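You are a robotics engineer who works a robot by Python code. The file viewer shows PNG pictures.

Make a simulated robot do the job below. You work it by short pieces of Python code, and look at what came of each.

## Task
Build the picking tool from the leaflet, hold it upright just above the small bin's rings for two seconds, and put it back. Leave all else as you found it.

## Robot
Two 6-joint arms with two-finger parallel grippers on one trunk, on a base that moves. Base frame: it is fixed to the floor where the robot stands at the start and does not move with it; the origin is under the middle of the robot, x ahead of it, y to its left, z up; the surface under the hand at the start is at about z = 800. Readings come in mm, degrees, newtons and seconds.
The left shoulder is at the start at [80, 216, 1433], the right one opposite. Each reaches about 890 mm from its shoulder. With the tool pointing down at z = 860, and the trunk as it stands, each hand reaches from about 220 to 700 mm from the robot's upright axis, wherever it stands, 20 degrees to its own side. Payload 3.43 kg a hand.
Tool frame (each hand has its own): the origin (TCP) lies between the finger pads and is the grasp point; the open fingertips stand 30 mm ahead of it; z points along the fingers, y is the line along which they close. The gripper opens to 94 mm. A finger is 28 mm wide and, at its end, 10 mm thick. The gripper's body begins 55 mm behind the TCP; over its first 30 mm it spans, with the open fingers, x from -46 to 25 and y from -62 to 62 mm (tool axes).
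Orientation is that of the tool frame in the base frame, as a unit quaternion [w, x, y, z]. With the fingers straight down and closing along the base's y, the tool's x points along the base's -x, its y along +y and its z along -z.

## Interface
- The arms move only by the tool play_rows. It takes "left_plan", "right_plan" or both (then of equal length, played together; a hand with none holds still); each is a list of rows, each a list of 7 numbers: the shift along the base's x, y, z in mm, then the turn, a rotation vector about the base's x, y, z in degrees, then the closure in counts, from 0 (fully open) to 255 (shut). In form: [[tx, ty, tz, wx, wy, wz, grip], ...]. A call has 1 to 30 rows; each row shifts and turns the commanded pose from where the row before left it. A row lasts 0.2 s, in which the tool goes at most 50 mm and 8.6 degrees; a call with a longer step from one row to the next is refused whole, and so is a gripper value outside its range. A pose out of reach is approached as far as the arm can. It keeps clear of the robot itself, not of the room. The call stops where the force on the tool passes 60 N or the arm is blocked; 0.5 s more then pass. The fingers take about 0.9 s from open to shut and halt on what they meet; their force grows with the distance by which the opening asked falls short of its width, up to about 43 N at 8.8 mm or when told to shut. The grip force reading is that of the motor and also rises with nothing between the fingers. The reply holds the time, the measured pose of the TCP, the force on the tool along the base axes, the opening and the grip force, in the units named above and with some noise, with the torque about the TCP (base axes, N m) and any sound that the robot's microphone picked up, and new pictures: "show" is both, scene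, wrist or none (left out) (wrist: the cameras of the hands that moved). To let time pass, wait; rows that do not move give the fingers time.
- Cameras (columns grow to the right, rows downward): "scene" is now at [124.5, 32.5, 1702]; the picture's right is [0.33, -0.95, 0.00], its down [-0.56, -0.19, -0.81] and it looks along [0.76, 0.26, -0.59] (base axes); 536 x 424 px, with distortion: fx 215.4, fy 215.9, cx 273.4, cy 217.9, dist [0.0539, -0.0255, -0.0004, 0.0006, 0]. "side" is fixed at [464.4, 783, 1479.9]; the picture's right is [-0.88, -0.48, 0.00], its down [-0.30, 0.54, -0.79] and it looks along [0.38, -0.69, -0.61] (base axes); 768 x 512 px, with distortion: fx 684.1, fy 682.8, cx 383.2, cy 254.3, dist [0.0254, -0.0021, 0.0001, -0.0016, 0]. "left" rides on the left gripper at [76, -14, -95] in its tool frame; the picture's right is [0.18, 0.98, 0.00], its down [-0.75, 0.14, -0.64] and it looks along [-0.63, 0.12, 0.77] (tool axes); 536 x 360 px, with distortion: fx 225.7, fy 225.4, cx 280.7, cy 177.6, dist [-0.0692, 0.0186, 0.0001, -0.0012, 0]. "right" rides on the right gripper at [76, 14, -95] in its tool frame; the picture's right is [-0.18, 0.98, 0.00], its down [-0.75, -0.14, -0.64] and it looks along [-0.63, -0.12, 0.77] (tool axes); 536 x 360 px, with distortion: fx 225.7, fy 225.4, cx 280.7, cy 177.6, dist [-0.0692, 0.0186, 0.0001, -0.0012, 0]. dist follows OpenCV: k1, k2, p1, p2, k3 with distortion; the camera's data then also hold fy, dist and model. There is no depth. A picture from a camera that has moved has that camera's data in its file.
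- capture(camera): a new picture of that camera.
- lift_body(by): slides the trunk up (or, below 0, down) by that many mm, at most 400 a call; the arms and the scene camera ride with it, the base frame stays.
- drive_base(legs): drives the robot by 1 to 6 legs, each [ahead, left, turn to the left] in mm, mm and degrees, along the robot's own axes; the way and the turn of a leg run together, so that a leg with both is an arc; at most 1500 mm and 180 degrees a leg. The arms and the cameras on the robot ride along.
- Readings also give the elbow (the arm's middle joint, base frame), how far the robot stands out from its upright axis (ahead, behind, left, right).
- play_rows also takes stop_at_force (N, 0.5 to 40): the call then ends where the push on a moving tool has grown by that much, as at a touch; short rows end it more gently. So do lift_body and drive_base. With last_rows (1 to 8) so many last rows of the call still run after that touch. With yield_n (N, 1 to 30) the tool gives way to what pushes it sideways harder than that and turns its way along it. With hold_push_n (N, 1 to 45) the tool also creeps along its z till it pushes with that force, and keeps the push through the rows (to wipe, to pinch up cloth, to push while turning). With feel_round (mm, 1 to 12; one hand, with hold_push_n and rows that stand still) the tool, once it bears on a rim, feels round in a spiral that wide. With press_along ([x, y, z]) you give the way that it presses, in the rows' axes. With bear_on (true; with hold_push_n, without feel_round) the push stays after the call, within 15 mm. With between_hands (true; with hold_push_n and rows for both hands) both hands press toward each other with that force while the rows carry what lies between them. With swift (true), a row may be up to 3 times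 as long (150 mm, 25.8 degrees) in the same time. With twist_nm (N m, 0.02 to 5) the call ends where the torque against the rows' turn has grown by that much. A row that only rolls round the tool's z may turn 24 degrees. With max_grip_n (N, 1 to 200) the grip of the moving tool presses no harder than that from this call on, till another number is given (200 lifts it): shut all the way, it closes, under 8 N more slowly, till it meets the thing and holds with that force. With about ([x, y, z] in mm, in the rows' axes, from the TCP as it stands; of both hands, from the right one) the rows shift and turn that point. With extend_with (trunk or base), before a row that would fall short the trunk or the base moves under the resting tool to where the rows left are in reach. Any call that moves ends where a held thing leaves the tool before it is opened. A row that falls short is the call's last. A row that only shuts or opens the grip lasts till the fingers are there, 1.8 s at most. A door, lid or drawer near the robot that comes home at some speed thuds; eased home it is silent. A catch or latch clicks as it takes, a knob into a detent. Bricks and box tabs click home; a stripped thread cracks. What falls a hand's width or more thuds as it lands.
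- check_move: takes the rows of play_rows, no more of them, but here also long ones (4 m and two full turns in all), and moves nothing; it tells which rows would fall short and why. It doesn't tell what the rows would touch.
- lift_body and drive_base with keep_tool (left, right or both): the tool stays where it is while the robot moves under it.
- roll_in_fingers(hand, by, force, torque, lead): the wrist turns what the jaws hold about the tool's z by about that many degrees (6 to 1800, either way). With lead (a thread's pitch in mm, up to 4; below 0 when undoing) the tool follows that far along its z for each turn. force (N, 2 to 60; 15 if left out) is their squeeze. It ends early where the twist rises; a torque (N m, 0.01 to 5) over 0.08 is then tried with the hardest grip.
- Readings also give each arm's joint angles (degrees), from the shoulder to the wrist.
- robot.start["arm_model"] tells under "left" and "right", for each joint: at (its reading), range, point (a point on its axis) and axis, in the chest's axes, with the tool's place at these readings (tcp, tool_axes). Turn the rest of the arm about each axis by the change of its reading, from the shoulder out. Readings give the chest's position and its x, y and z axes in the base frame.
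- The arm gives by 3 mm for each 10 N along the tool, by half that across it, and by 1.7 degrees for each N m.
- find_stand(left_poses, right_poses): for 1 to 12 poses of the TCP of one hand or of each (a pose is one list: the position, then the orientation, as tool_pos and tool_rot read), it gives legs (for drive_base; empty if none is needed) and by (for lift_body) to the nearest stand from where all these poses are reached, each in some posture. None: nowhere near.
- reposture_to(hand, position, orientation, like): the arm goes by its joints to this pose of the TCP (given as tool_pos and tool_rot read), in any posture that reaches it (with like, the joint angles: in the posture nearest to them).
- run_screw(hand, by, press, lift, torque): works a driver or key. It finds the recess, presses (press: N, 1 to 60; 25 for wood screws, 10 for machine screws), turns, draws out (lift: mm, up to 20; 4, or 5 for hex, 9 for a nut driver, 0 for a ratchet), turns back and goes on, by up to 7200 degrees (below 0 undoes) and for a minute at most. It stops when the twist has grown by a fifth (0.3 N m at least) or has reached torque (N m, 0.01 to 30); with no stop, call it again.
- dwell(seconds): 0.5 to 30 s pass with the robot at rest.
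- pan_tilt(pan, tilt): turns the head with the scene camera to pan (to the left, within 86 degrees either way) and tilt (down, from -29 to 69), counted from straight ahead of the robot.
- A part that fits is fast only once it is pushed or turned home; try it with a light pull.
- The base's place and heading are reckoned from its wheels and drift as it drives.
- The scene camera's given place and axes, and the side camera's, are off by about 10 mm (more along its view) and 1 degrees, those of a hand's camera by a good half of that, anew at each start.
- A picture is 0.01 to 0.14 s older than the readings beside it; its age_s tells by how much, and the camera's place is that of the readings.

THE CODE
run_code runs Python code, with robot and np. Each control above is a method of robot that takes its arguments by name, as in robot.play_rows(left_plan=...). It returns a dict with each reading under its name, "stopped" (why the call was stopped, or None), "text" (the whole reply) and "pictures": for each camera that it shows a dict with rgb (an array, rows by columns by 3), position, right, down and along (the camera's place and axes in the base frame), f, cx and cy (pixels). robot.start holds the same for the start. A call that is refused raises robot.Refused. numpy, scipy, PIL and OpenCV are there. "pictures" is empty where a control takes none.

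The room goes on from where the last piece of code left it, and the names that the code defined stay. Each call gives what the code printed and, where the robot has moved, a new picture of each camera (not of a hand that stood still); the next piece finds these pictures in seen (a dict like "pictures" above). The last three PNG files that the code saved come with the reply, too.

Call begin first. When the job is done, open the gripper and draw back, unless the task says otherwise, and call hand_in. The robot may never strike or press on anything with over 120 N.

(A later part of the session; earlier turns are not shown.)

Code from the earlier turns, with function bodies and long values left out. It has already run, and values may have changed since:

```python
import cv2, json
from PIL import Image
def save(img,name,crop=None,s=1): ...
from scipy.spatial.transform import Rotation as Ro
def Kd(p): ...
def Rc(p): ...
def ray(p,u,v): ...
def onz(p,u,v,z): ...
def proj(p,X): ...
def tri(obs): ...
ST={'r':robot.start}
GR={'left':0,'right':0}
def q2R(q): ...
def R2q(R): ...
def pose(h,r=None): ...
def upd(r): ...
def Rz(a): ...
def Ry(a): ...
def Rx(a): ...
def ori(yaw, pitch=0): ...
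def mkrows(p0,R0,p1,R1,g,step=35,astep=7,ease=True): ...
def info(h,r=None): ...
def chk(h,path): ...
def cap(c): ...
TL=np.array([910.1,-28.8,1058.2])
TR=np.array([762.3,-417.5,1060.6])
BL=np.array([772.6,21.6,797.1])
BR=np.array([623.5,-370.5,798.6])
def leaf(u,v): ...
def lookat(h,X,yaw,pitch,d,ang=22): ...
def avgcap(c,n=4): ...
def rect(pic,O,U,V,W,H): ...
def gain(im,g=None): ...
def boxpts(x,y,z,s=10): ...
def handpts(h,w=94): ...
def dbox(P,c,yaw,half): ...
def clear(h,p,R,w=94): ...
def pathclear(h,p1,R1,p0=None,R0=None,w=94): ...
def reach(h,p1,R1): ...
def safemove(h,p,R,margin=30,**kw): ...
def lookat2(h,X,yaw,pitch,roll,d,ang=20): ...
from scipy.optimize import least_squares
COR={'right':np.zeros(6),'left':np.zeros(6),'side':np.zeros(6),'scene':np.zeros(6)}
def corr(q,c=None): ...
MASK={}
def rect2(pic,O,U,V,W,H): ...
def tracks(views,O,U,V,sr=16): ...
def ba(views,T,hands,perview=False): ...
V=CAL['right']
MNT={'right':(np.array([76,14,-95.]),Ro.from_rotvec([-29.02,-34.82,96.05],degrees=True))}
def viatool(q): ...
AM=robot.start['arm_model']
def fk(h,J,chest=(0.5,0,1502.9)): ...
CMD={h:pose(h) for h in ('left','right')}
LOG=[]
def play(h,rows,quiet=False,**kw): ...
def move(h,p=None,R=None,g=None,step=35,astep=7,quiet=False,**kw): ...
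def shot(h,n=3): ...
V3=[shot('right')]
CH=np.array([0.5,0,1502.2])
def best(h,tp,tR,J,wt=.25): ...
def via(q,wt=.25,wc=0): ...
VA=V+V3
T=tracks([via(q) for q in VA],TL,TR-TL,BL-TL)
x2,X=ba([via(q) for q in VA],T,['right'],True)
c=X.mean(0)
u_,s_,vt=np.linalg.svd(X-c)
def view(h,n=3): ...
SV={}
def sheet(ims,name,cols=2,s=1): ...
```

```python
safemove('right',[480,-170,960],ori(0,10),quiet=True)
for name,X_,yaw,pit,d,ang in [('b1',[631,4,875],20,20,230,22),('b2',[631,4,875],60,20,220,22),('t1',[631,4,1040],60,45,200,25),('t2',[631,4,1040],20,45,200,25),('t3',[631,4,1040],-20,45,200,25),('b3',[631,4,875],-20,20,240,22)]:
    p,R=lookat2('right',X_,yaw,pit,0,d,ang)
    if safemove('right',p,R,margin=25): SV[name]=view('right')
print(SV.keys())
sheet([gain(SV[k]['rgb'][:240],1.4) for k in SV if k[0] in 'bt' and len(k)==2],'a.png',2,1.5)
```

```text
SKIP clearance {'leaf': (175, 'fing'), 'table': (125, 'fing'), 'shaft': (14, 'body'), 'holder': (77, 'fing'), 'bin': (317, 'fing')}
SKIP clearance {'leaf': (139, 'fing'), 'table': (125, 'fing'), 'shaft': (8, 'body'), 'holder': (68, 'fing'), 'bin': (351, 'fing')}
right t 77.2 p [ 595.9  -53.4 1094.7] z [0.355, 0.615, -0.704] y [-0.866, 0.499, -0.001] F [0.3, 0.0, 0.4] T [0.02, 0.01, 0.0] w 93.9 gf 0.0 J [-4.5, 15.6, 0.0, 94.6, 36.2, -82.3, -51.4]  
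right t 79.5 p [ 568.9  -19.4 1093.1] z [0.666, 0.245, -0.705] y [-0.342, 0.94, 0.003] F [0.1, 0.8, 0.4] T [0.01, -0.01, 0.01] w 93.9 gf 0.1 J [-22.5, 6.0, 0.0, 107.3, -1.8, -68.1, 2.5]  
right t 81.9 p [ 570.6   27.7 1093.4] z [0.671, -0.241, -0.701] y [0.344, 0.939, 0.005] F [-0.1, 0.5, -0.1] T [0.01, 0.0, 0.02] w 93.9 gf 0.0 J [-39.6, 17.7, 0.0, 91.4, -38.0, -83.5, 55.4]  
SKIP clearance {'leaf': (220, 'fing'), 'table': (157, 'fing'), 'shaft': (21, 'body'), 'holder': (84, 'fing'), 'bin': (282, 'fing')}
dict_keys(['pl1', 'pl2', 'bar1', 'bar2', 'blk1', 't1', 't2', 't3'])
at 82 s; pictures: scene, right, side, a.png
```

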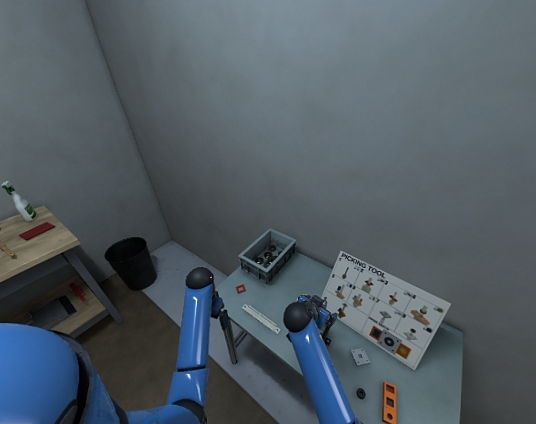

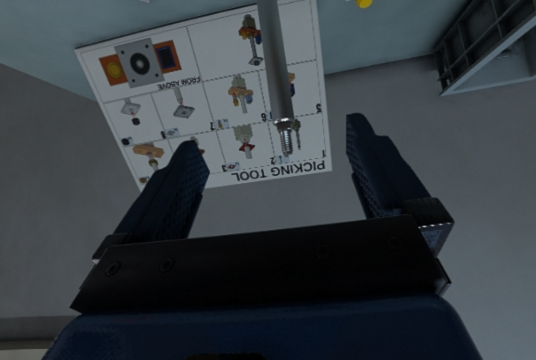

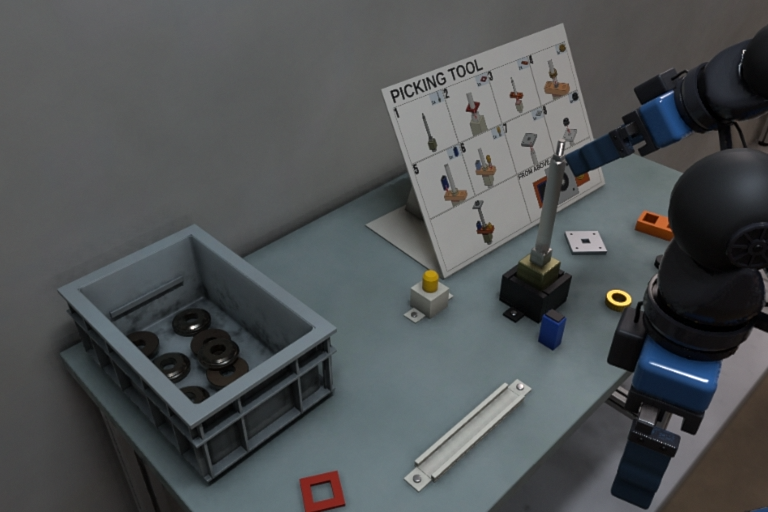

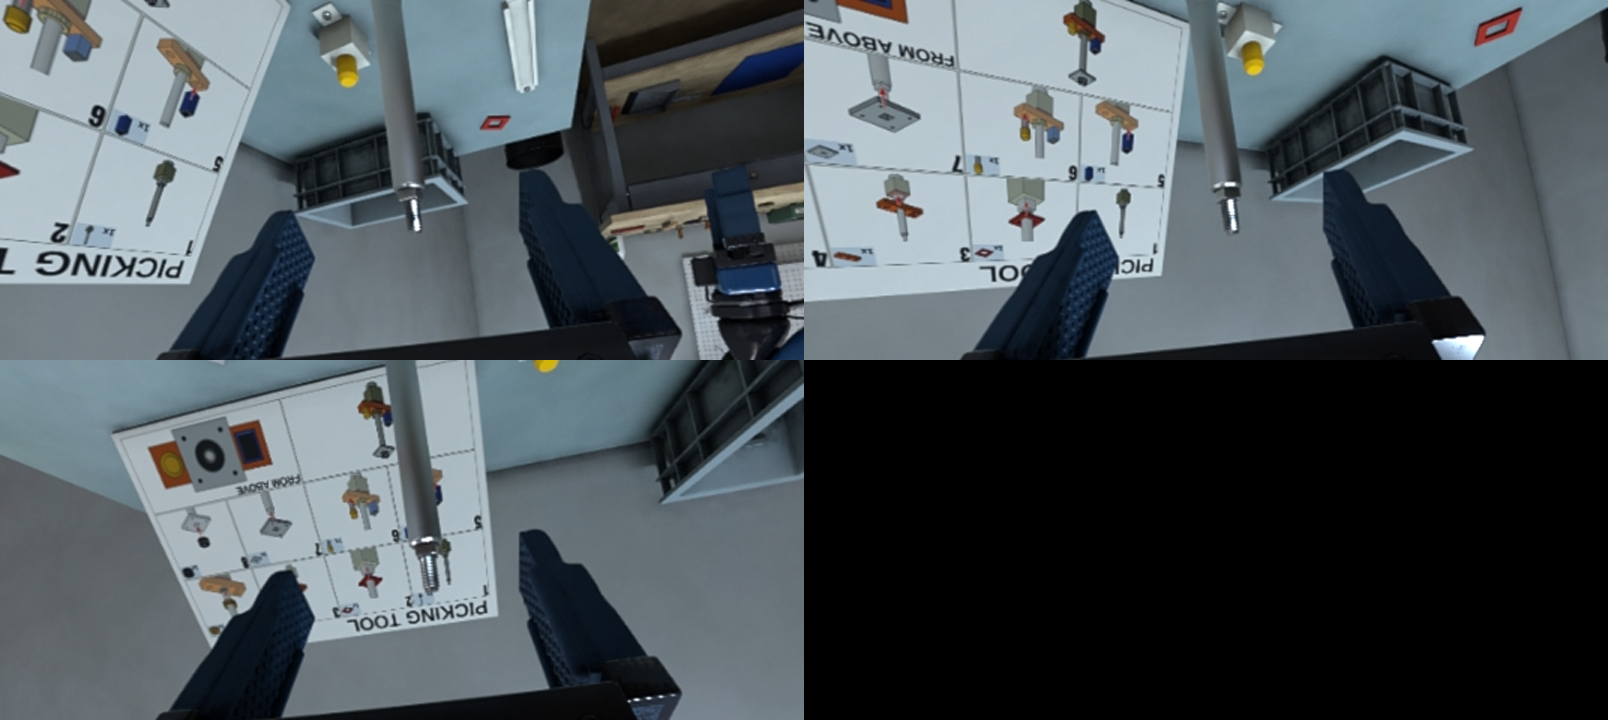

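```python
for name,X_,yaw,pit,d,ang in [('b3',[631,4,885],-20,40,215,24),('b1',[631,4,885],25,40,205,24),('b2',[631,4,885],70,40,205,24)]:
    p,R=lookat2('right',X_,yaw,pit,0,d,ang)
    if safemove('right',p,R,margin=25): SV[name]=view('right')
print(SV.keys())
sheet([gain(SV[k]['rgb'][:240,180:400][::-1,::-1],1.6) for k in ('b3','b1','b2') if k in SV],'a.png',3,3)
sheet([gain(SV[k]['rgb'][90:180,250:320][::-1,::-1],1.6) for k in ('t3','t2','t1') if k in SV],'b.png',3,7)
```

```text
right t 84.1 p [565.7  30.7 950.3] z [0.61, -0.221, -0.761] y [0.345, 0.939, 0.003] F [-0.5, -0.5, -0.3] T [0.01, 0.01, 0.04] w 93.9 gf 0.1 J [-39.1, 18.4, 0.0, 66.9, -37.4, -66.8, 68.9]  
right t 86.6 p [573.2 -22.3 949.1] z [0.585, 0.274, -0.763] y [-0.422, 0.906, 0.001] F [-0.1, 0.1, -0.2] T [-0.01, 0.01, -0.01] w 93.9 gf 0.1 J [-20.1, 6.9, 0.0, 82.4, 4.4, -49.2, -6.5]  
right t 89.3 p [608.  -57.  949.9] z [0.213, 0.611, -0.762] y [-0.942, 0.336, 0.006] F [0.7, 0.2, -0.4] T [0.03, -0.01, -0.03] w 93.9 gf 0.2 J [-3.9, 22.9, 0.0, 59.9, 39.3, -69.5, -76.1]  
dict_keys(['pl1', 'pl2', 'bar1', 'bar2', 'blk1', 't1', 't2', 't3', 'b3', 'b1', 'b2'])
at 90 s; pictures: scene, right, side, a.png, b.png
```

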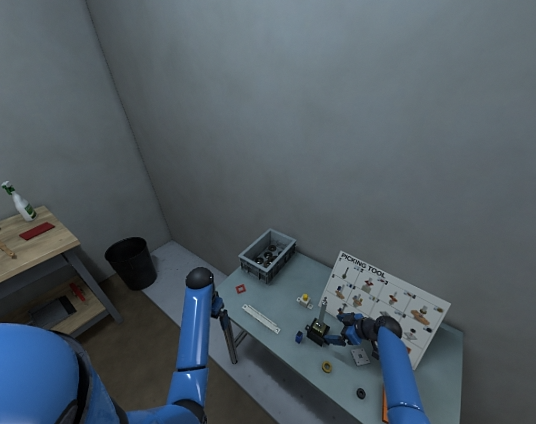

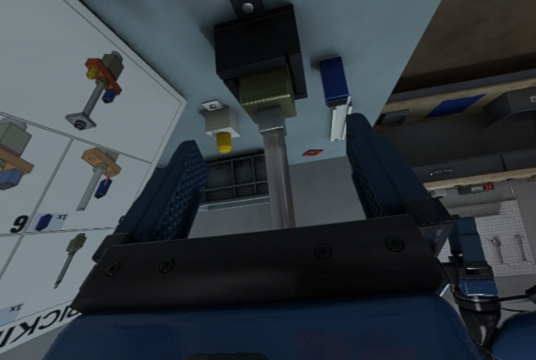

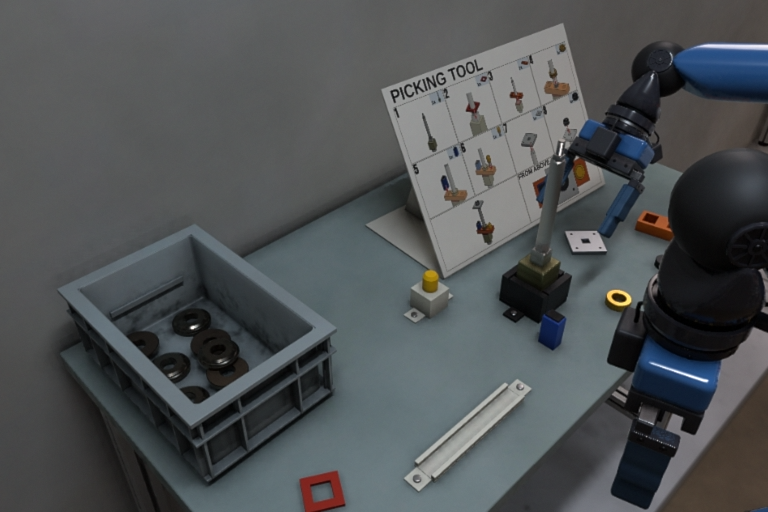

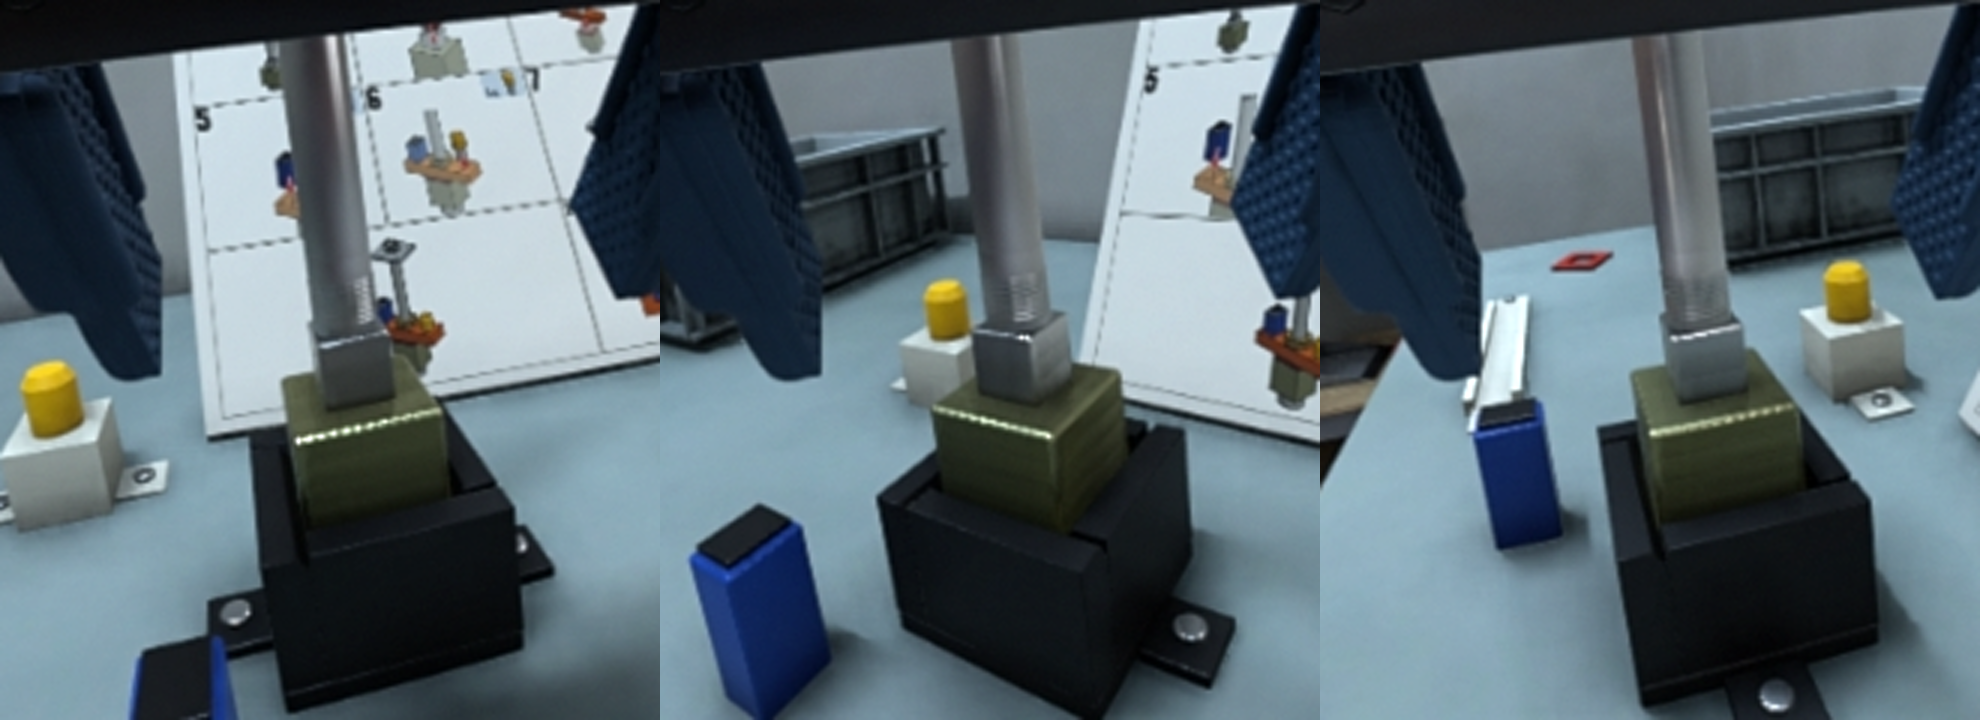

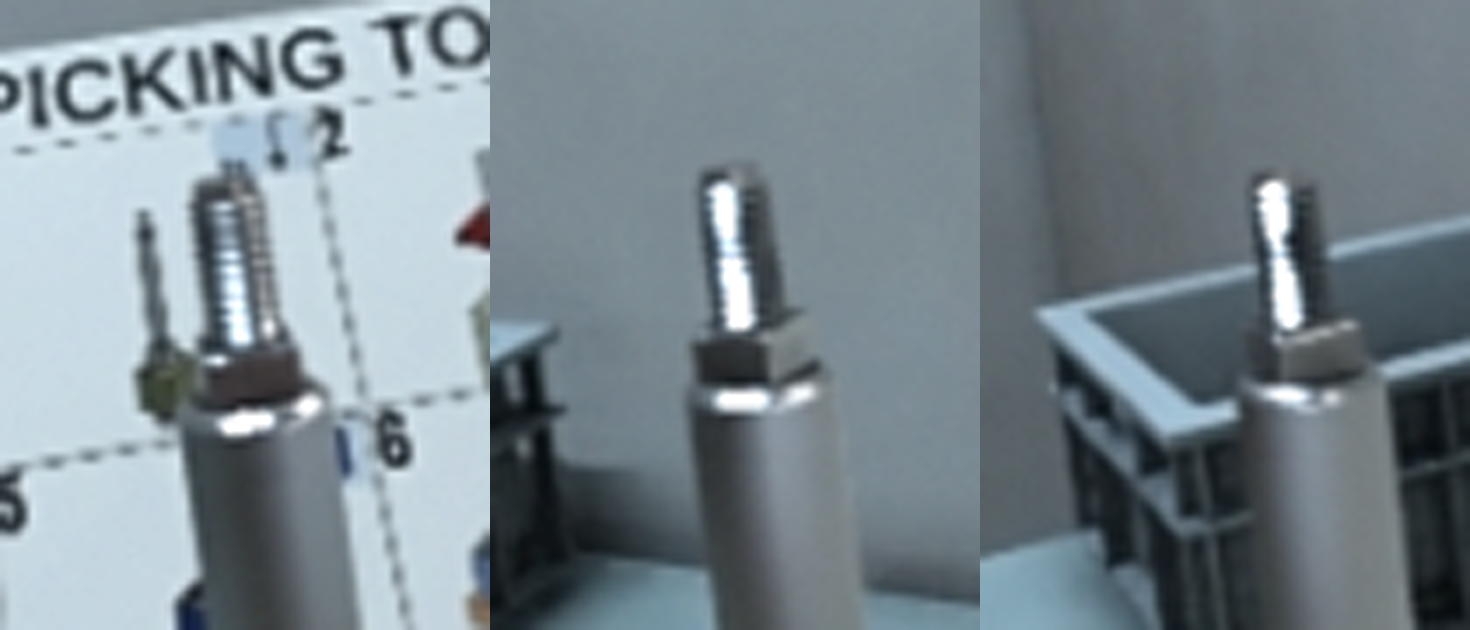

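```python
from scipy.ndimage import map_coordinates
def seg(a,b,n=None,m=.12):
    a=np.array(a,float);b=np.array(b,float);n=n or 8
    t=np.linspace(m,1-m,n)[:,None];return a+(b-a)*t,np.tile((b-a)/np.linalg.norm(b-a),(n,1))
def rectE(c,yaw,lx,ly,z,n=8,off=(0,0),sides=(0,1,2,3)):
    R=Rz(yaw);C=[np.array([c[0],c[1],z])+R.apply([off[0]+sx*lx/2,off[1]+sy*ly/2,0]) for sx,sy in((1,-1),(1,1),(-1,1),(-1,-1))]
    return [seg(C[i],C[(i+1)%4],n) for i in sides]
def circE(c,r,z,n=24,a0=0,a1=360):
    a=np.radians(np.linspace(a0,a1,n,endpoint=False));return [(np.c_[c[0]+r*np.cos(a),c[1]+r*np.sin(a),np.full(n,z)],np.c_[-np.sin(a),np.cos(a),0*a])]
def cylE(c0,c1,r,v,n=12):
    c0=np.array(c0,float);c1=np.array(c1,float);ax=(c1-c0)/np.linalg.norm(c1-c0);d=v['position']-c0;d-=ax*(d@ax);D=np.linalg.norm(d);d/=D;s=np.cross(ax,d);k=r/D
    return [seg(c0+r*(k*d+sg*np.sqrt(1-k*k)*s),c1+r*(k*d+sg*np.sqrt(1-k*k)*s),n,0.02) for sg in(1,-1)]
def cat(E): return np.vstack([e[0] for e in E]),np.vstack([e[1] for e in E])
def efit(model,x0,views,free=None,srs=(5,3,2,1.5),thr=2.0,mask=True,verbose=True,prior=None):
    x=dict(x0);free=free or list(x0)
    ims=[cv2.GaussianBlur(np.sqrt(v['rgb'].astype(np.float32)+4)*12,(0,0),.6) for v in views]
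    for sr in srs:
        obs=[]
        for v,im in zip(views,ims):
            P,Tn=cat(model(x,v));u=proj(v,P);t=proj(v,P+Tn*.5)-u;t/=np.linalg.norm(t,axis=1)[:,None]+1e-9;n=np.c_[-t[:,1],t[:,0]]
            s=np.arange(-sr-.5,sr+.51,.125);pr=0
            for k in(-.8,0,.8):
                q=u[:,None]+n[:,None]*s[None,:,None]+k*t[:,None]
                pr=pr+np.stack([map_coordinates(im[...,c],[q[...,1],q[...,0]],order=3,mode='nearest') for c in range(3)],-1)/3
            g=np.linalg.norm(pr[:,8:]-pr[:,:-8],axis=2);ss=s[4:-4]
            lm=np.zeros_like(g,bool);lm[:,1:-1]=(g[:,1:-1]>=g[:,2:])&(g[:,1:-1]>=g[:,:-2])
            sc=g*lm*np.exp(-.5*(ss/(sr*.9))**2);i=sc.argmax(1);ok=(sc.max(1)>0)&(g[np.arange(len(i)),i]>thr)
            H,W=im.shape[:2];ok&=(u[:,0]>3)&(u[:,0]<W-4)&(u[:,1]>3)&(u[:,1]<H-4)
            mk=v.get('mask',MASK.get(v['hand'])) if mask else None
            if mk is not None: ok&=mk[u[:,1].clip(0,H-1).astype(int),u[:,0].clip(0,W-1).astype(int)]>0
            obs.append((u+n*ss[i][:,None],n,ok))
        def f(z):
            y=dict(x);y.update(zip(free,z))
            e=[((proj(v,cat(model(y,v))[0])-o[0])*o[1]).sum(1)[o[2]] for v,o in zip(views,obs)]
            e.append(np.array([(y[k]-x0[k])*.3/(prior or {}).get(k,30) for k in free]))
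            return np.concatenate(e)
        s_=least_squares(f,[x[k] for k in free],loss='cauchy',f_scale=.35,diff_step=None);x.update(zip(free,map(float,s_.x)))
    if verbose: print({k:round(x[k],2) for k in x},'mad',np.median(np.abs(s_.fun)).round(2),'n',len(s_.fun))
    return x
def overlay(model,x,v,size=420,pad=12,g=1.5,rot=True):
    P=cat(model(x,v))[0];u=proj(v,P);H,W=v['rgb'].shape[:2]
    uu=u[(u[:,0]>0)&(u[:,0]<W)&(u[:,1]>0)&(u[:,1]<H)]
    if len(uu)==0: return np.zeros((size,size,3),np.uint8)
    c=(uu.min(0)+uu.max(0))/2;hw=(uu.max(0)-uu.min(0)).max()/2+pad;s=size/(2*hw)
    sg=-1 if (rot and v['hand'] in('left','right')) else 1
    A=np.array([[s*sg,0,size/2-s*sg*c[0]],[0,s*sg,size/2-s*sg*c[1]]])
    im=cv2.warpAffine(gain(v['rgb'],g),A,(size,size),flags=cv2.INTER_CUBIC)
    for p in u@A[:,:2].T+A[:,2]:
        if np.abs(p).max()<5000: cv2.circle(im,(int(p[0]*16),int(p[1]*16)),20,(0,255,0),-1,cv2.LINE_AA,4)
    return im
# rough values
for k,uv in (('pl1',(423/1.5,169/1.5)),('pl2',((1219-804)/1.5,180/1.5))): print(onz(SV[k],*uv,806))
print(tri([(SV['pl1'],423/1.5,169/1.5),(SV['pl2'],(1219-804)/1.5,180/1.5)]))
print([onz(SV['pl1'],a/1.5,b/1.5,806) for a,b in((403,97),(493,151),(441,226),(359,187))])
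c1=[(386,406),(468,397),(469,604),(412,607)];c2=[(1112,490),(1130,414),(1335,515),(1299,568)]
for a,b in zip(c1,c2): print(tri([(SV['bar1'],a[0]/1.5,(a[1]-360)/1.5),(SV['bar2'],(b[0]-804)/1.5,(b[1]-360)/1.5)]))
print('blk',tri([(SV['bar1'],601/1.5,(483-360)/1.5),(SV['blk1'],420/1.5,(887-720)/1.5)]))
print('brass',tri([(SV['pl2'],(1522-804)/1.5,93/1.5),(SV['blk1'],676/1.5,(883-720)/1.5)]))
def U7(k,x,y): return (SV[k],320-.5-(x%490)/7,180-.5-y/7)
print('tip',tri([U7('t3',226,172),U7('t2',731,168),U7('t1',1281,175)]))
print('sq top',tri([U7('t3',247,338),U7('t2',750,330),U7('t1',1303,328)]))
def U3(k,x,y): return (SV[k],400-.5-(x%660)/3,240-.5-y/3)
print('green corner',tri([U3('b3',445,408),U3('b1',1053,438),U3('b2',1648,438)]),tri([U3('b3',293,442),U3('b1',934,408),U3('b2',1632,372)]),tri([U3('b1',1121,372),U3('b2',1797,408)]))
print('sq corner',tri([U3('b3',390,335),U3('b1',1032,338),U3('b2',1668,337)]))
print('blue',tri([U3('b1',742,534),U3('b2',1508,412)]),'ypin',tri([U3('b3',50,370),U3('b1',945,286),U3('b2',1846,266)]))
```

```text
[ 608.4 -166.2  806. ]
[ 608.4 -165.6  806. ]
(array([ 607.9, -165.9,  807. ]), [0.2, 0.2])
[array([ 571., -155.,  806.]), array([ 619.1, -128.4,  806. ]), array([ 646.9, -176.3,  806. ]), array([ 598.5, -203.6,  806. ])]
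(array([ 427.6, -274.4,  819.6]), [0.8, 0.8])
(array([ 430.4, -237.2,  818.4]), [0.4, 0.4])
(array([ 543.6, -247.4,  821.6]), [0.1, 0.1])
(array([ 541.4, -284.6,  819.1]), [0.1, 0.1])
blk (array([ 482.1, -169. ,  812.7]), [0.3, 0.3])
brass (array([524.1, -44.2, 812.3]), [0.8, 0.8])
tip (array([ 637.3,    9.7, 1069.8]), [1.1, 0.6, 0.6])
sq top (array([ 637.7,    9.9, 1048.8]), [0.9, 0.9, 0.1])
green corner (array([609.8,  -5.3, 876. ]), [0.3, 0.9, 1.0]) (array([623.7,  36.1, 875. ]), [0.7, 1.2, 0.8]) (array([650.7, -17.4, 875.3]), [0.7, 0.7])
sq corner (array([623.1,   2.5, 898. ]), [1.4, 1.5, 0.5])
blue (array([588.4,  83.2, 852.2]), [0.6, 0.6]) ypin (array([766. ,  93.7, 863.5]), [1.4, 1.0, 0.4])
at 90 s; pictures: none, as the robot has not moved
```

```python
def boxE(c,yaw,lx,ly,z0,z1,v,top=True,bottom=True,n=6):
    R=Rz(yaw);C=[np.array([c[0],c[1],0])+R.apply([sx*lx/2,sy*ly/2,0]) for sx,sy in((1,-1),(1,1),(-1,1),(-1,-1))]
    Ns=[R.apply(a) for a in([1,0,0],[0,1,0],[-1,0,0],[0,-1,0])]
    key=(id(v),round(z1/15),round(lx/8));
    fr=VIS.setdefault(key,[float((v['position']-C[i])@Ns[i])>0 for i in range(4)])
    Z=lambda p,z:np.array([p[0],p[1],z]);E=[]
    for i in range(4):
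        if top: E.append(seg(Z(C[i],z1),Z(C[(i+1)%4],z1),n))
        if fr[i] and bottom: E.append(seg(Z(C[i],z0),Z(C[(i+1)%4],z0),n))
        if fr[i]!=fr[i-1]: E.append(seg(Z(C[i],z0),Z(C[i],z1),n))
    return E
VIS={}
def mplate(x,v):
    c=(x['x'],x['y']);return rectE(c,x['yaw'],x['L'],x['L'],x['z'])+rectE(c,x['yaw'],x['h'],x['h'],x['z'],4)
PL=efit(mplate,dict(x=608.4,y=-166,yaw=29.5,L=55,h=13.5,z=806),[SV[k] for k in('pl1','pl2')],srs=(2,1.5,1))
def mbar(x,v):
    c=(x['x'],x['y']);R=Rz(x['yaw'])
    return rectE(c,x['yaw'],x['L'],x['W'],x['z'],10)+rectE(c,x['yaw'],x['h'],x['h'],x['z'],5)+rectE(c,x['yaw'],x['px'],x['py'],x['z'],5,off=(x['po'],0))+circE(np.array(c)+R.apply([-x['ro'],0,0])[:2],x['rr'],x['z'],16)
BAR=efit(mbar,dict(x=485.7,y=-261,yaw=-5.1,L=114,W=37.5,h=22,px=21,py=27,po=39,ro=39,rr=8,z=820),[SV[k] for k in('bar1','bar2','pl1')],srs=(3,2,1.5,1))
def mring(x,v):
    c=(x['x'],x['y']);return circE(c,x['R'],x['z'],32)+circE(c,x['r'],x['z'],16)
BK=efit(mring,dict(x=482.1,y=-169,R=14,r=5.5,z=812.5),[SV[k] for k in('bar1','blk1')],srs=(2,1.5,1))
BRS=efit(mring,dict(x=524.1,y=-44.2,R=17.5,r=10,z=812.3),[SV[k] for k in('pl2','blk1')],srs=(2,1.5,1))
sheet([overlay(mplate,PL,SV['pl1']),overlay(mplate,PL,SV['pl2']),overlay(mbar,BAR,SV['bar1']),overlay(mbar,BAR,SV['bar2']),overlay(mring,BK,SV['bar1'],g=2.5),overlay(mring,BK,SV['blk1'],g=2.5),overlay(mring,BRS,SV['pl2']),overlay(mring,BRS,SV['blk1'])],'a.png',4)
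def mshaft(x,v):
    c=lambda z:np.array([x['x']+x['tx']*(z-900)/150,x['y']+x['ty']*(z-900)/150,z])
    if v['bp'][2]>1000: return cylE(c(950),c(1036),x['r'],v,14)+cylE(c(1052),c(1066),x['rt'],v,5)
    return cylE(c(915),c(970),x['r'],v,14)+boxE(c(890),x['yaw'],x['s'],x['s'],x['zg'],x['zs'],v,top=False,n=5)
SHF=efit(mshaft,dict(x=637.3,y=9.7,tx=0,ty=0,r=9.5,rt=5,yaw=-17.5,s=22,zg=876,zs=898),[SV[k] for k in('t1','t2','t3','b1','b2','b3')],free=['x','y','tx','ty','r','rt','yaw','s','zg'],srs=(3,2,1.5,1))
sheet([overlay(mshaft,SHF,SV[k],550) for k in('t1','t2','t3','b1','b2','b3')],'b.png',3)
```

```text
{'x': 608.28, 'y': -165.81, 'yaw': 29.84, 'L': 55.98, 'h': 12.77, 'z': 806.5} mad 0.22 n 102
{'x': 486.09, 'y': -261.2, 'yaw': -4.99, 'L': 115.76, 'W': 37.92, 'h': 22.9, 'px': 20.78, 'py': 26.69, 'po': 41.04, 'ro': 41.03, 'rr': 8.3, 'z': 819.04} mad 0.12 n 261
{'x': 482.78, 'y': -169.71, 'R': 13.96, 'r': 5.56, 'z': 812.88} mad 0.19 n 99
{'x': 525.15, 'y': -44.22, 'R': 17.86, 'r': 10.69, 'z': 812.51} mad 0.23 n 89
{'x': 636.86, 'y': 9.75, 'tx': 1.81, 'ty': 0.28, 'r': 9.53, 'rt': 4.06, 'yaw': -16.02, 's': 21.06, 'zg': 875.89, 'zs': 898} mad 0.23 n 237
at 90 s; pictures: a.png, b.png
```

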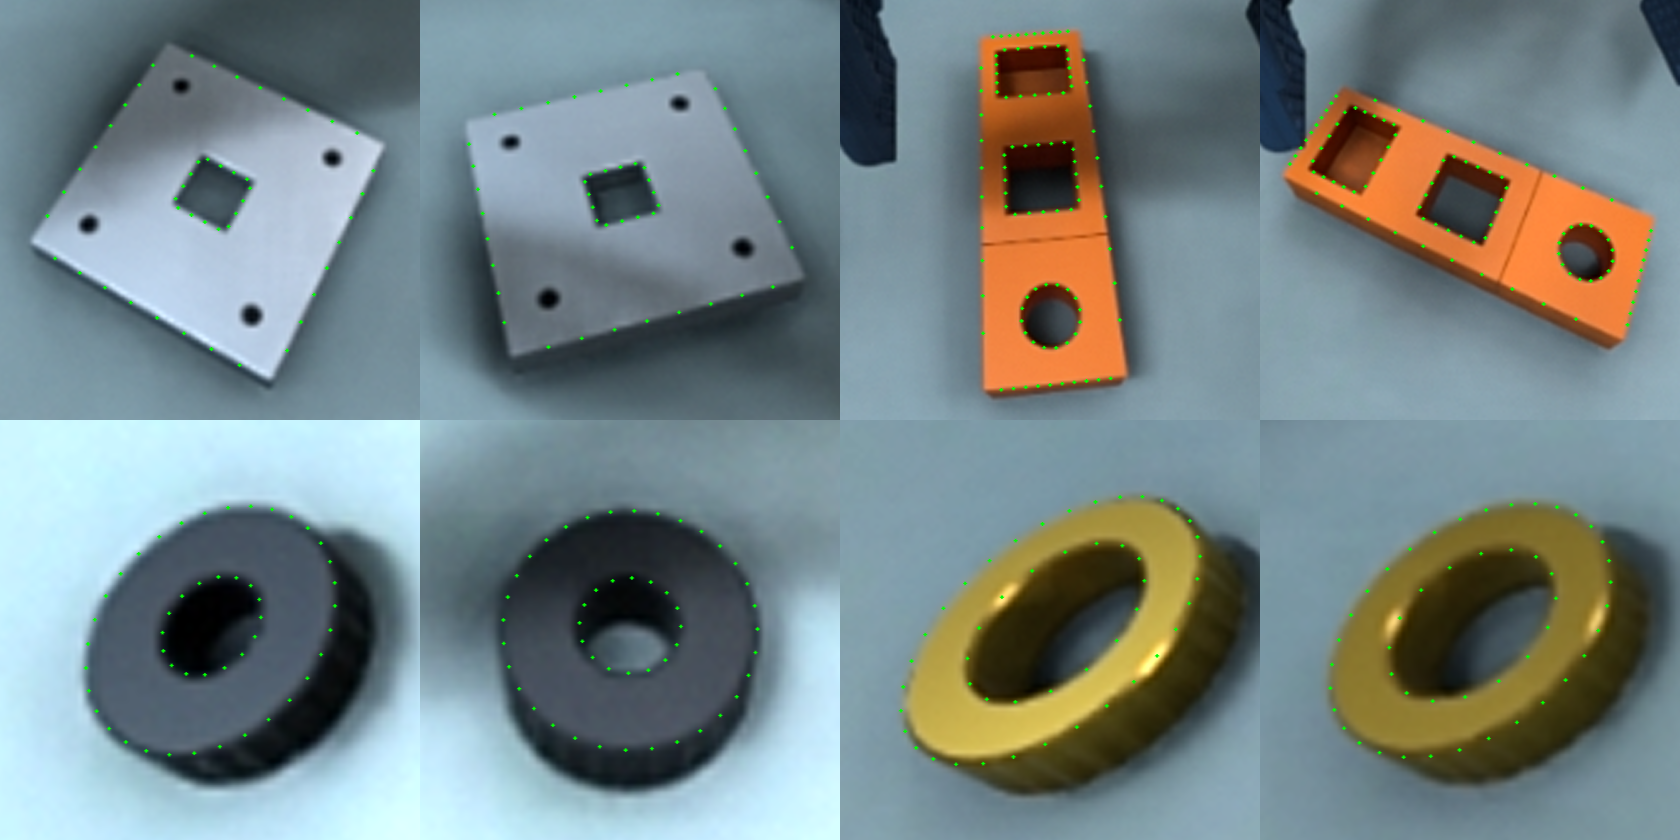

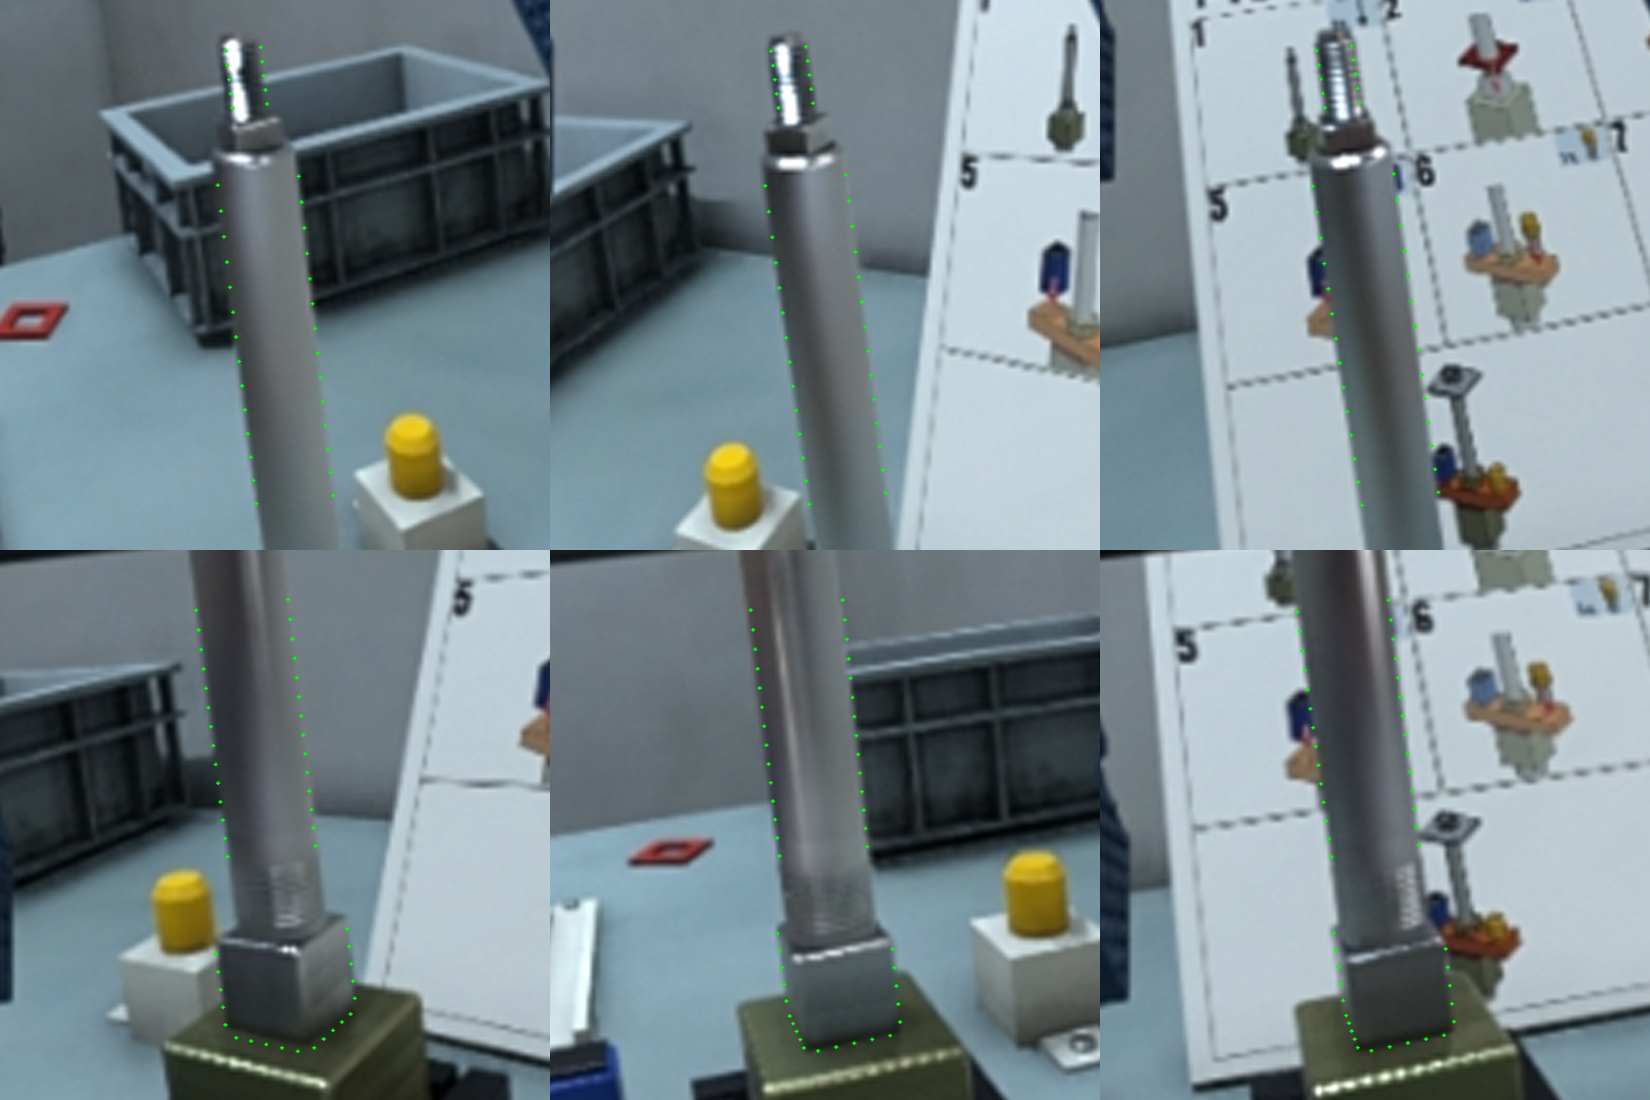

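```python
SH=np.array([637.3,9.8])
move('right',[560,-170,960],ori(40,35),quiet=True)
safemove('right',[500,-280,980],ori(0,20))
MNT['left']=None
q=shot('left');M=q['tR'].inv()*Ro.from_matrix(Rc(q).T);print(M.as_rotvec(degrees=True))
MNT['left']=(np.array([76,-14,-95.]),Ro.from_rotvec([-34.82*0+M.as_rotvec(degrees=True)[0],*M.as_rotvec(degrees=True)[1:]],degrees=True))
VL=[]
safemove('left',[560,260,1060],ori(-20,30))
for u,v,yaw,pit,roll,d in [(.2,.4,-55,45,0,280),(.2,.4,-55,45,35,280),(.2,.4,-55,45,-35,280),(.15,.35,-50,20,0,270),(.15,.35,-55,65,0,270),(.1,.3,-30,40,0,240),(.2,.4,-70,45,0,290)]:
    p,R=lookat2('left',leaf(u,v),yaw,pit,roll,d)
    print(p)
    if safemove('left',p,R,quiet=True,margin=35): VL.append(shot('left'))
print(len(VL))
sheet([gain(v['rgb'][:240],1.4) for v in VL],'a.png',3,1)
```

```text
right t 93.8 p [ 500.2 -283.   978. ] z [0.35, 0.0, -0.937] y [0.0, 1.0, 0.0] F [-0.1, 0.1, 0.0] T [-0.03, 0.02, -0.01] w 93.9 gf 0.0 J [11.1, 0.1, 0.0, 101.9, 4.0, -82.0, -10.9]  
[-33.3 -27.5  75.9]
left t 96.4 p [ 558.9  260.6 1061.1] z [0.47, -0.173, -0.866] y [0.343, 0.939, -0.002] F [-0.8, -0.3, 0.3] T [0.0, -0.01, -0.01] w 93.9 gf 0.1 J [11.9, 7.6, 0.0, 105.5, 15.3, -87.0, -29.1]  
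[ 746.6   19.7 1058.8]
SKIP clearance {'leaf': (94, 'fing'), 'table': (226, 'fing'), 'shaft': (18, 'fing'), 'holder': (153, 'fing'), 'bin': (186, 'fing')}
[ 727.3    6.2 1055.3]
SKIP clearance {'leaf': (111, 'fing'), 'table': (198, 'fing'), 'shaft': (0, 'fing'), 'holder': (125, 'fing'), 'bin': (195, 'fing')}
[ 760.5   36.5 1049.5]
SKIP left hand would fall short: row 1 (row 1: the arm is stretched; short by 22.0 mm and 3.0 degrees; the last pose is in reach with the trunk moved by -5
[ 792.9  -18.5 1110.3]
SKIP clearance {'leaf': (71, 'fing'), 'table': (228, 'fing'), 'shaft': (31, 'fing'), 'holder': (177, 'fing'), 'bin': (197, 'fing')}
[ 751.1   51.7 1019.3]
SKIP left hand would fall short: row 1 (row 1: the arm is stretched; short by 8.0 mm and 1.0 degrees; the last pose is in reach with the trunk moved by -15
[ 777.1   -9.5 1075.9]
SKIP clearance {'leaf': (85, 'fing'), 'table': (228, 'fing'), 'shaft': (20, 'cam'), 'holder': (162, 'fing'), 'bin': (191, 'fing')}
[ 773.1   44.8 1063. ]
SKIP left hand would fall short: row 1 (row 1: the arm is stretched; short by 26.0 mm and 5.0 degrees; the last pose is in reach with the trunk moved by -1
0
Traceback (most recent call last):
  File "code18", line 15, in <module>
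    sheet([gain(v['rgb'][:240],1.4) for v in VL],'a.png',3,1)
    ~~~~~^^^^^^^^^^^^^^^^^^^^^^^^^^^^^^^^^^^^^^^^^^^^^^^^^^^^
  File "code13", line 14, in sheet
    Image.fromarray(np.vstack([np.hstack(ims[i:i+cols]) for i in range(0,len(ims),cols)])).save(name)
                    ~~~~~~~~~^^^^^^^^^^^^^^^^^^^^^^^^^^^^^^^^^^^^^^^^^^^^^^^^^^^^^^^^^^^^
ValueError: need at least one array to concatenate
at 96 s; pictures: scene, right, left, side
```

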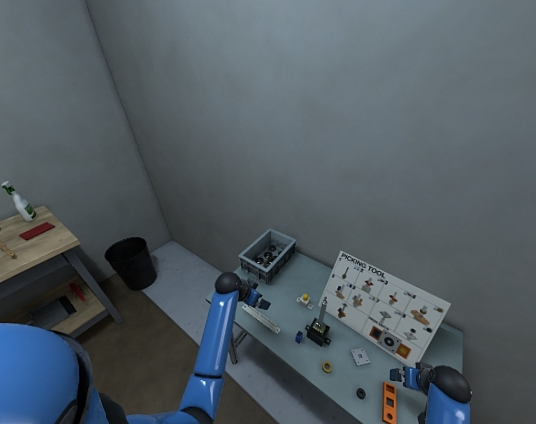

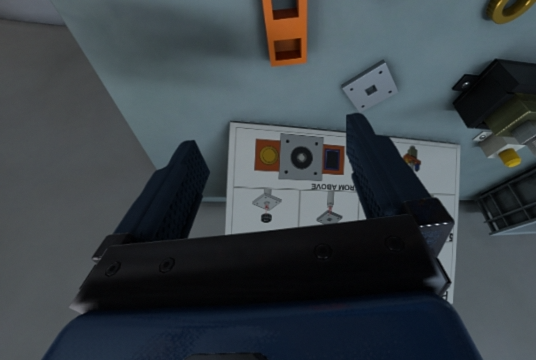

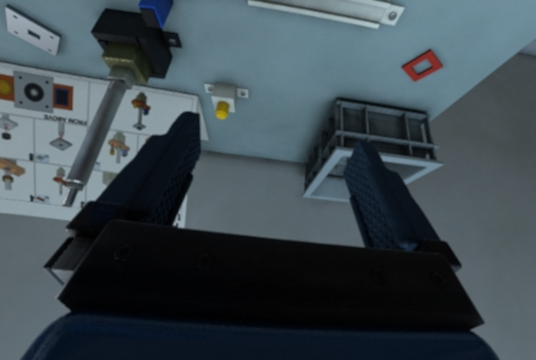

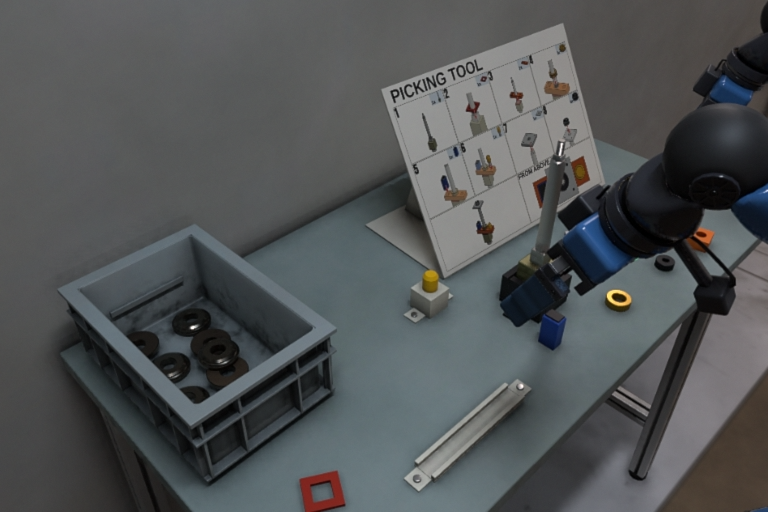

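```python
def resync():
    global CH
    r=ST['r'];CH=np.array([0.5,0,1502.2+5-r['trunk travel left (down, up)'][1]])
    for h in CMD: CMD[h]=best(h,*pose(h),r[h+'_joint angles'])
r=upd(robot.lift_body(by=-190,keep_tool='both'));print(r['text']);resync();print(CH,[CMD[h][0] for h in CMD])
def via(q,wt=.25,wc=0):
    t,M=MNT[q['hand']]
    if 'bp' in q: p,R=q['bp'],q['bR']
    else: p,R=best(q['hand'],q['tp'],q['tR'],q['J'],wt)
    o=dict(q);o['bp'],o['bR']=p,R;o['position']=(p+R.apply(t))*(1-wc)+wc*q['position'];o['right'],o['down'],o['along']=(R*M).as_matrix().T;return o
VA=[dict(q,bp=best('right',q['tp'],q['tR'],q['J'])[0]+[0,0,1502.2-CH[2]],bR=best('right',q['tp'],q['tR'],q['J'])[1]) for q in VA]
VL=[]
for u,v,yaw,pit,roll,d in [(.15,.5,-55,45,0,340),(.15,.5,-60,45,35,340),(.15,.5,-55,45,-35,330),(.15,.5,-60,20,0,320),(.15,.5,-65,65,0,290),(.2,.4,-70,45,0,290),(.1,.5,-35,45,0,380)]:
    p,R=lookat2('left',leaf(u,v),yaw,pit,roll,d)
    print(p)
    if safemove('left',p,R,quiet=True,margin=35): VL.append(via(shot('left')))
print(len(VL))
if VL: sheet([gain(v['rgb'][:240],1.4) for v in VL],'a.png',3,1)
```

```text
time_s: 99.3
left_tool_pos: [559.7, 263.1, 1061.1]
left_tool_rot: [0.255, 0.167, 0.951, -0.045]
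left_wrist_force: [0.2, 0.4, -0.2]
left_ft_torque: [0.01, 0.02, 0.01]
left_grip_width: 93.9
left_gripper_force: 0.0
left_joint angles: [12.0, 19.9, 0.0, 120.0, 16.7, -112.8, -21.7]
left_elbow: [235.4, 247.3, 1019.2]
left hand out of reach, approached as far as the arm can: row 1
right_tool_pos: [500.4, -284.0, 978.6]
right_tool_rot: [0.178, -0.001, 0.984, 0.001]
right_wrist_force: [0.4, -0.2, 0.3]
right_ft_torque: [0.0, 0.01, 0.01]
right_grip_width: 93.9
right_gripper_force: 0.0
right_joint angles: [11.1, 8.3, 0.0, 121.7, 4.2, -110.0, -9.1]
right_elbow: [166.2, -232.7, 995.3]
trunk travel left (down, up): [-680.0, 160.0]
robot x, y, heading: [3.0, 0.1, 0.1]
stands out: [604.0, 332.0, 344.0, 346.0]
chest position: [1.4, 0.6, 1348.4]
chest axes: [[1.0, 0.0, -0.0003], [0.0, 1.0, 0.0], [0.0003, 0.0, 1.0]]
head pan, tilt: [19.0, 36.3]
[   0.5    0.  1347.2] [array([ 559.4,  262.2, 1061.1]), array([ 500.7, -283.9,  977.9])]
[ 706.    86.5 1057.9]
SKIP clearance {'leaf': (160, 'fing'), 'table': (226, 'fing'), 'shaft': (27, 'fing'), 'holder': (152, 'fing'), 'bin': (180, 'fing')}
[ 699.    84.  1054.4]
[ 725.6   96.3 1044.4]
SKIP clearance {'leaf': (150, 'fing'), 'table': (188, 'fing'), 'shaft': (31, 'fing'), 'holder': (124, 'fing'), 'bin': (178, 'body')}
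[ 763.1   22.6 1109.3]
SKIP clearance {'leaf': (105, 'fing'), 'table': (197, 'fing'), 'shaft': (25, 'fing'), 'holder': (124, 'fing'), 'bin': (208, 'cam')}
[743.4  90.2 981.9]
[ 773.1   44.8 1063. ]
[ 638.3   77.  1074.7]
SKIP clearance {'leaf': (82, 'fing'), 'table': (231, 'fing'), 'shaft': (0, 'fing'), 'holder': (160, 'fing'), 'bin': (195, 'cam')}
3
at 107 s; pictures: scene, left, side, a.png
```

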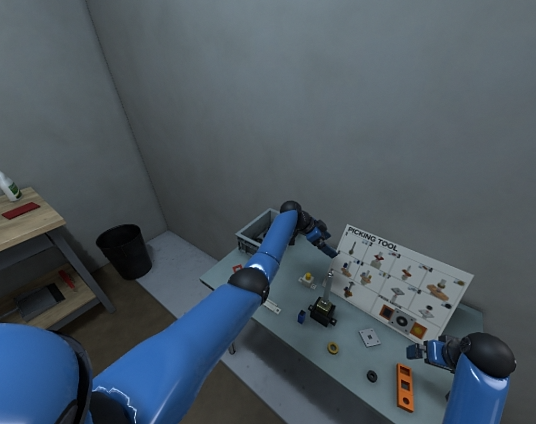

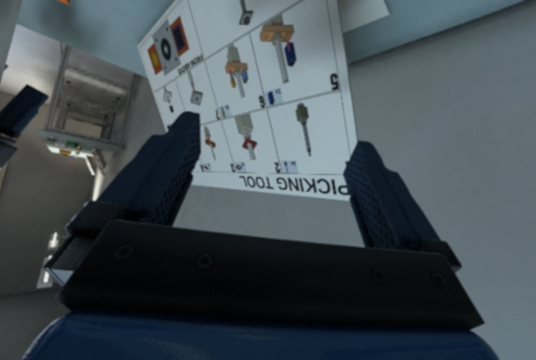

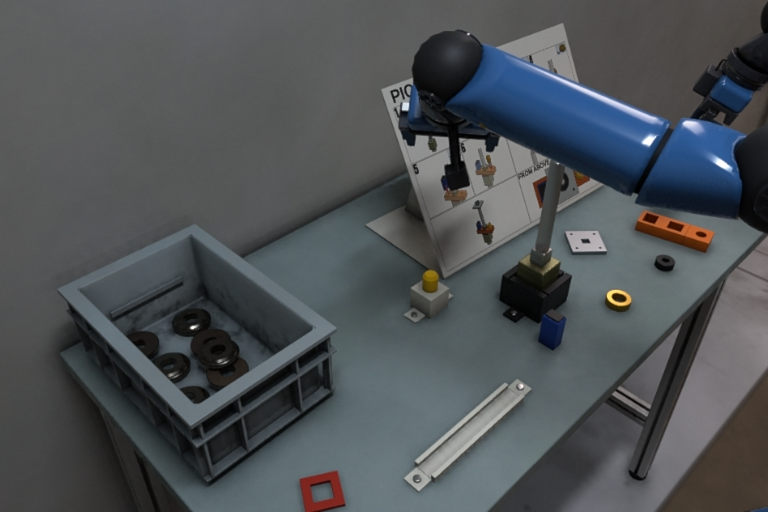

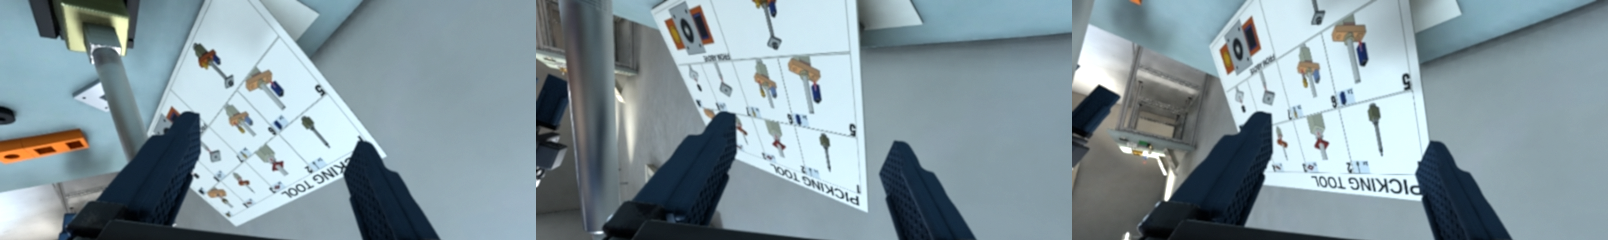

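```python
for u,v,yaw,pit,roll,d in [(.15,.45,-65,40,-30,270),(.12,.45,-65,25,0,250),(.12,.5,-65,55,-20,230),(.15,.5,-62,45,30,260),(.15,.5,-62,45,-35,350)]:
    p,R=lookat2('left',leaf(u,v),yaw,pit,roll,d)
    print(p)
    if safemove('left',p,R,quiet=True,margin=35): VL.append(via(shot('left')))
print(len(VL))
VV=[via(q) for q in VA]+VL
n_=vt[2];pr=lambda p:p-n_*((p-c)@n_)
TL,TR,BL,BR=[pr(p+[4,4,2]) for p in (TL,TR,BL,BR)]
T=tracks(VV,TL,TR-TL,BL-TL,sr=28);print(len(T))
x3,X3=ba(VV,T,['right','left'],True);print(np.round(x3[:12],2).tolist());print(np.round(x3[12:].reshape(-1,6)[len(VA):],2))
```

```text
[ 789.6   50.1 1045. ]
SKIP left hand would fall short: row 1 (row 1: the arm is stretched; short by 9.0 mm and 11.0 degrees; the last pose is in reach with the trunk moved by -1
[ 800.4    7.4 1063.4]
SKIP left hand would fall short: row 1 (row 1: the arm is stretched; short by 14.0 mm and 7.0 degrees; no clear posture reaches the last pose from here; it
[791.6  47.5 990.8]
SKIP left hand would fall short: row 1 (row 1: the arm is stretched; short by 32.0 mm and 10.0 degrees; the last pose is in reach with the trunk moved by -
[ 745.6   27.7 1022. ]
SKIP clearance {'leaf': (81, 'fing'), 'table': (168, 'fing'), 'shaft': (8, 'body'), 'holder': (97, 'fing'), 'bin': (188, 'cam')}
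[ 736.   121.9 1052.8]
4
124
rms 0.18 per view [0.04, 0.04, 0.04, 0.33, 0.04, 0.05, 0.08, 0.03, 0.07, 0.07, 0.08, 0.05, 0.44, 0.06, 0.53, 0.08, 0.08, 0.05, 0.06, 0.05, 0.04, 0.06, 0.04] [38 54 46 50 61 42 34 30 58 58 42 43 48 41 53 38 24 35 55 33 39 38 37]
[6.52, -0.45, -0.94, -0.17, 0.04, -0.4, -0.69, -0.36, 3.97, 0.17, 0.59, 0.1]
[[-0.  -0.1 -0.2 -0.   0.  -0.1]
 [-0.1  0.1  0.  -0.  -0.   0. ]
 [-0.   0.1  0.1  0.  -0.   0.1]
 [ 0.1 -0.1  0.   0.   0.  -0. ]]
at 109 s; pictures: scene, left, side
```

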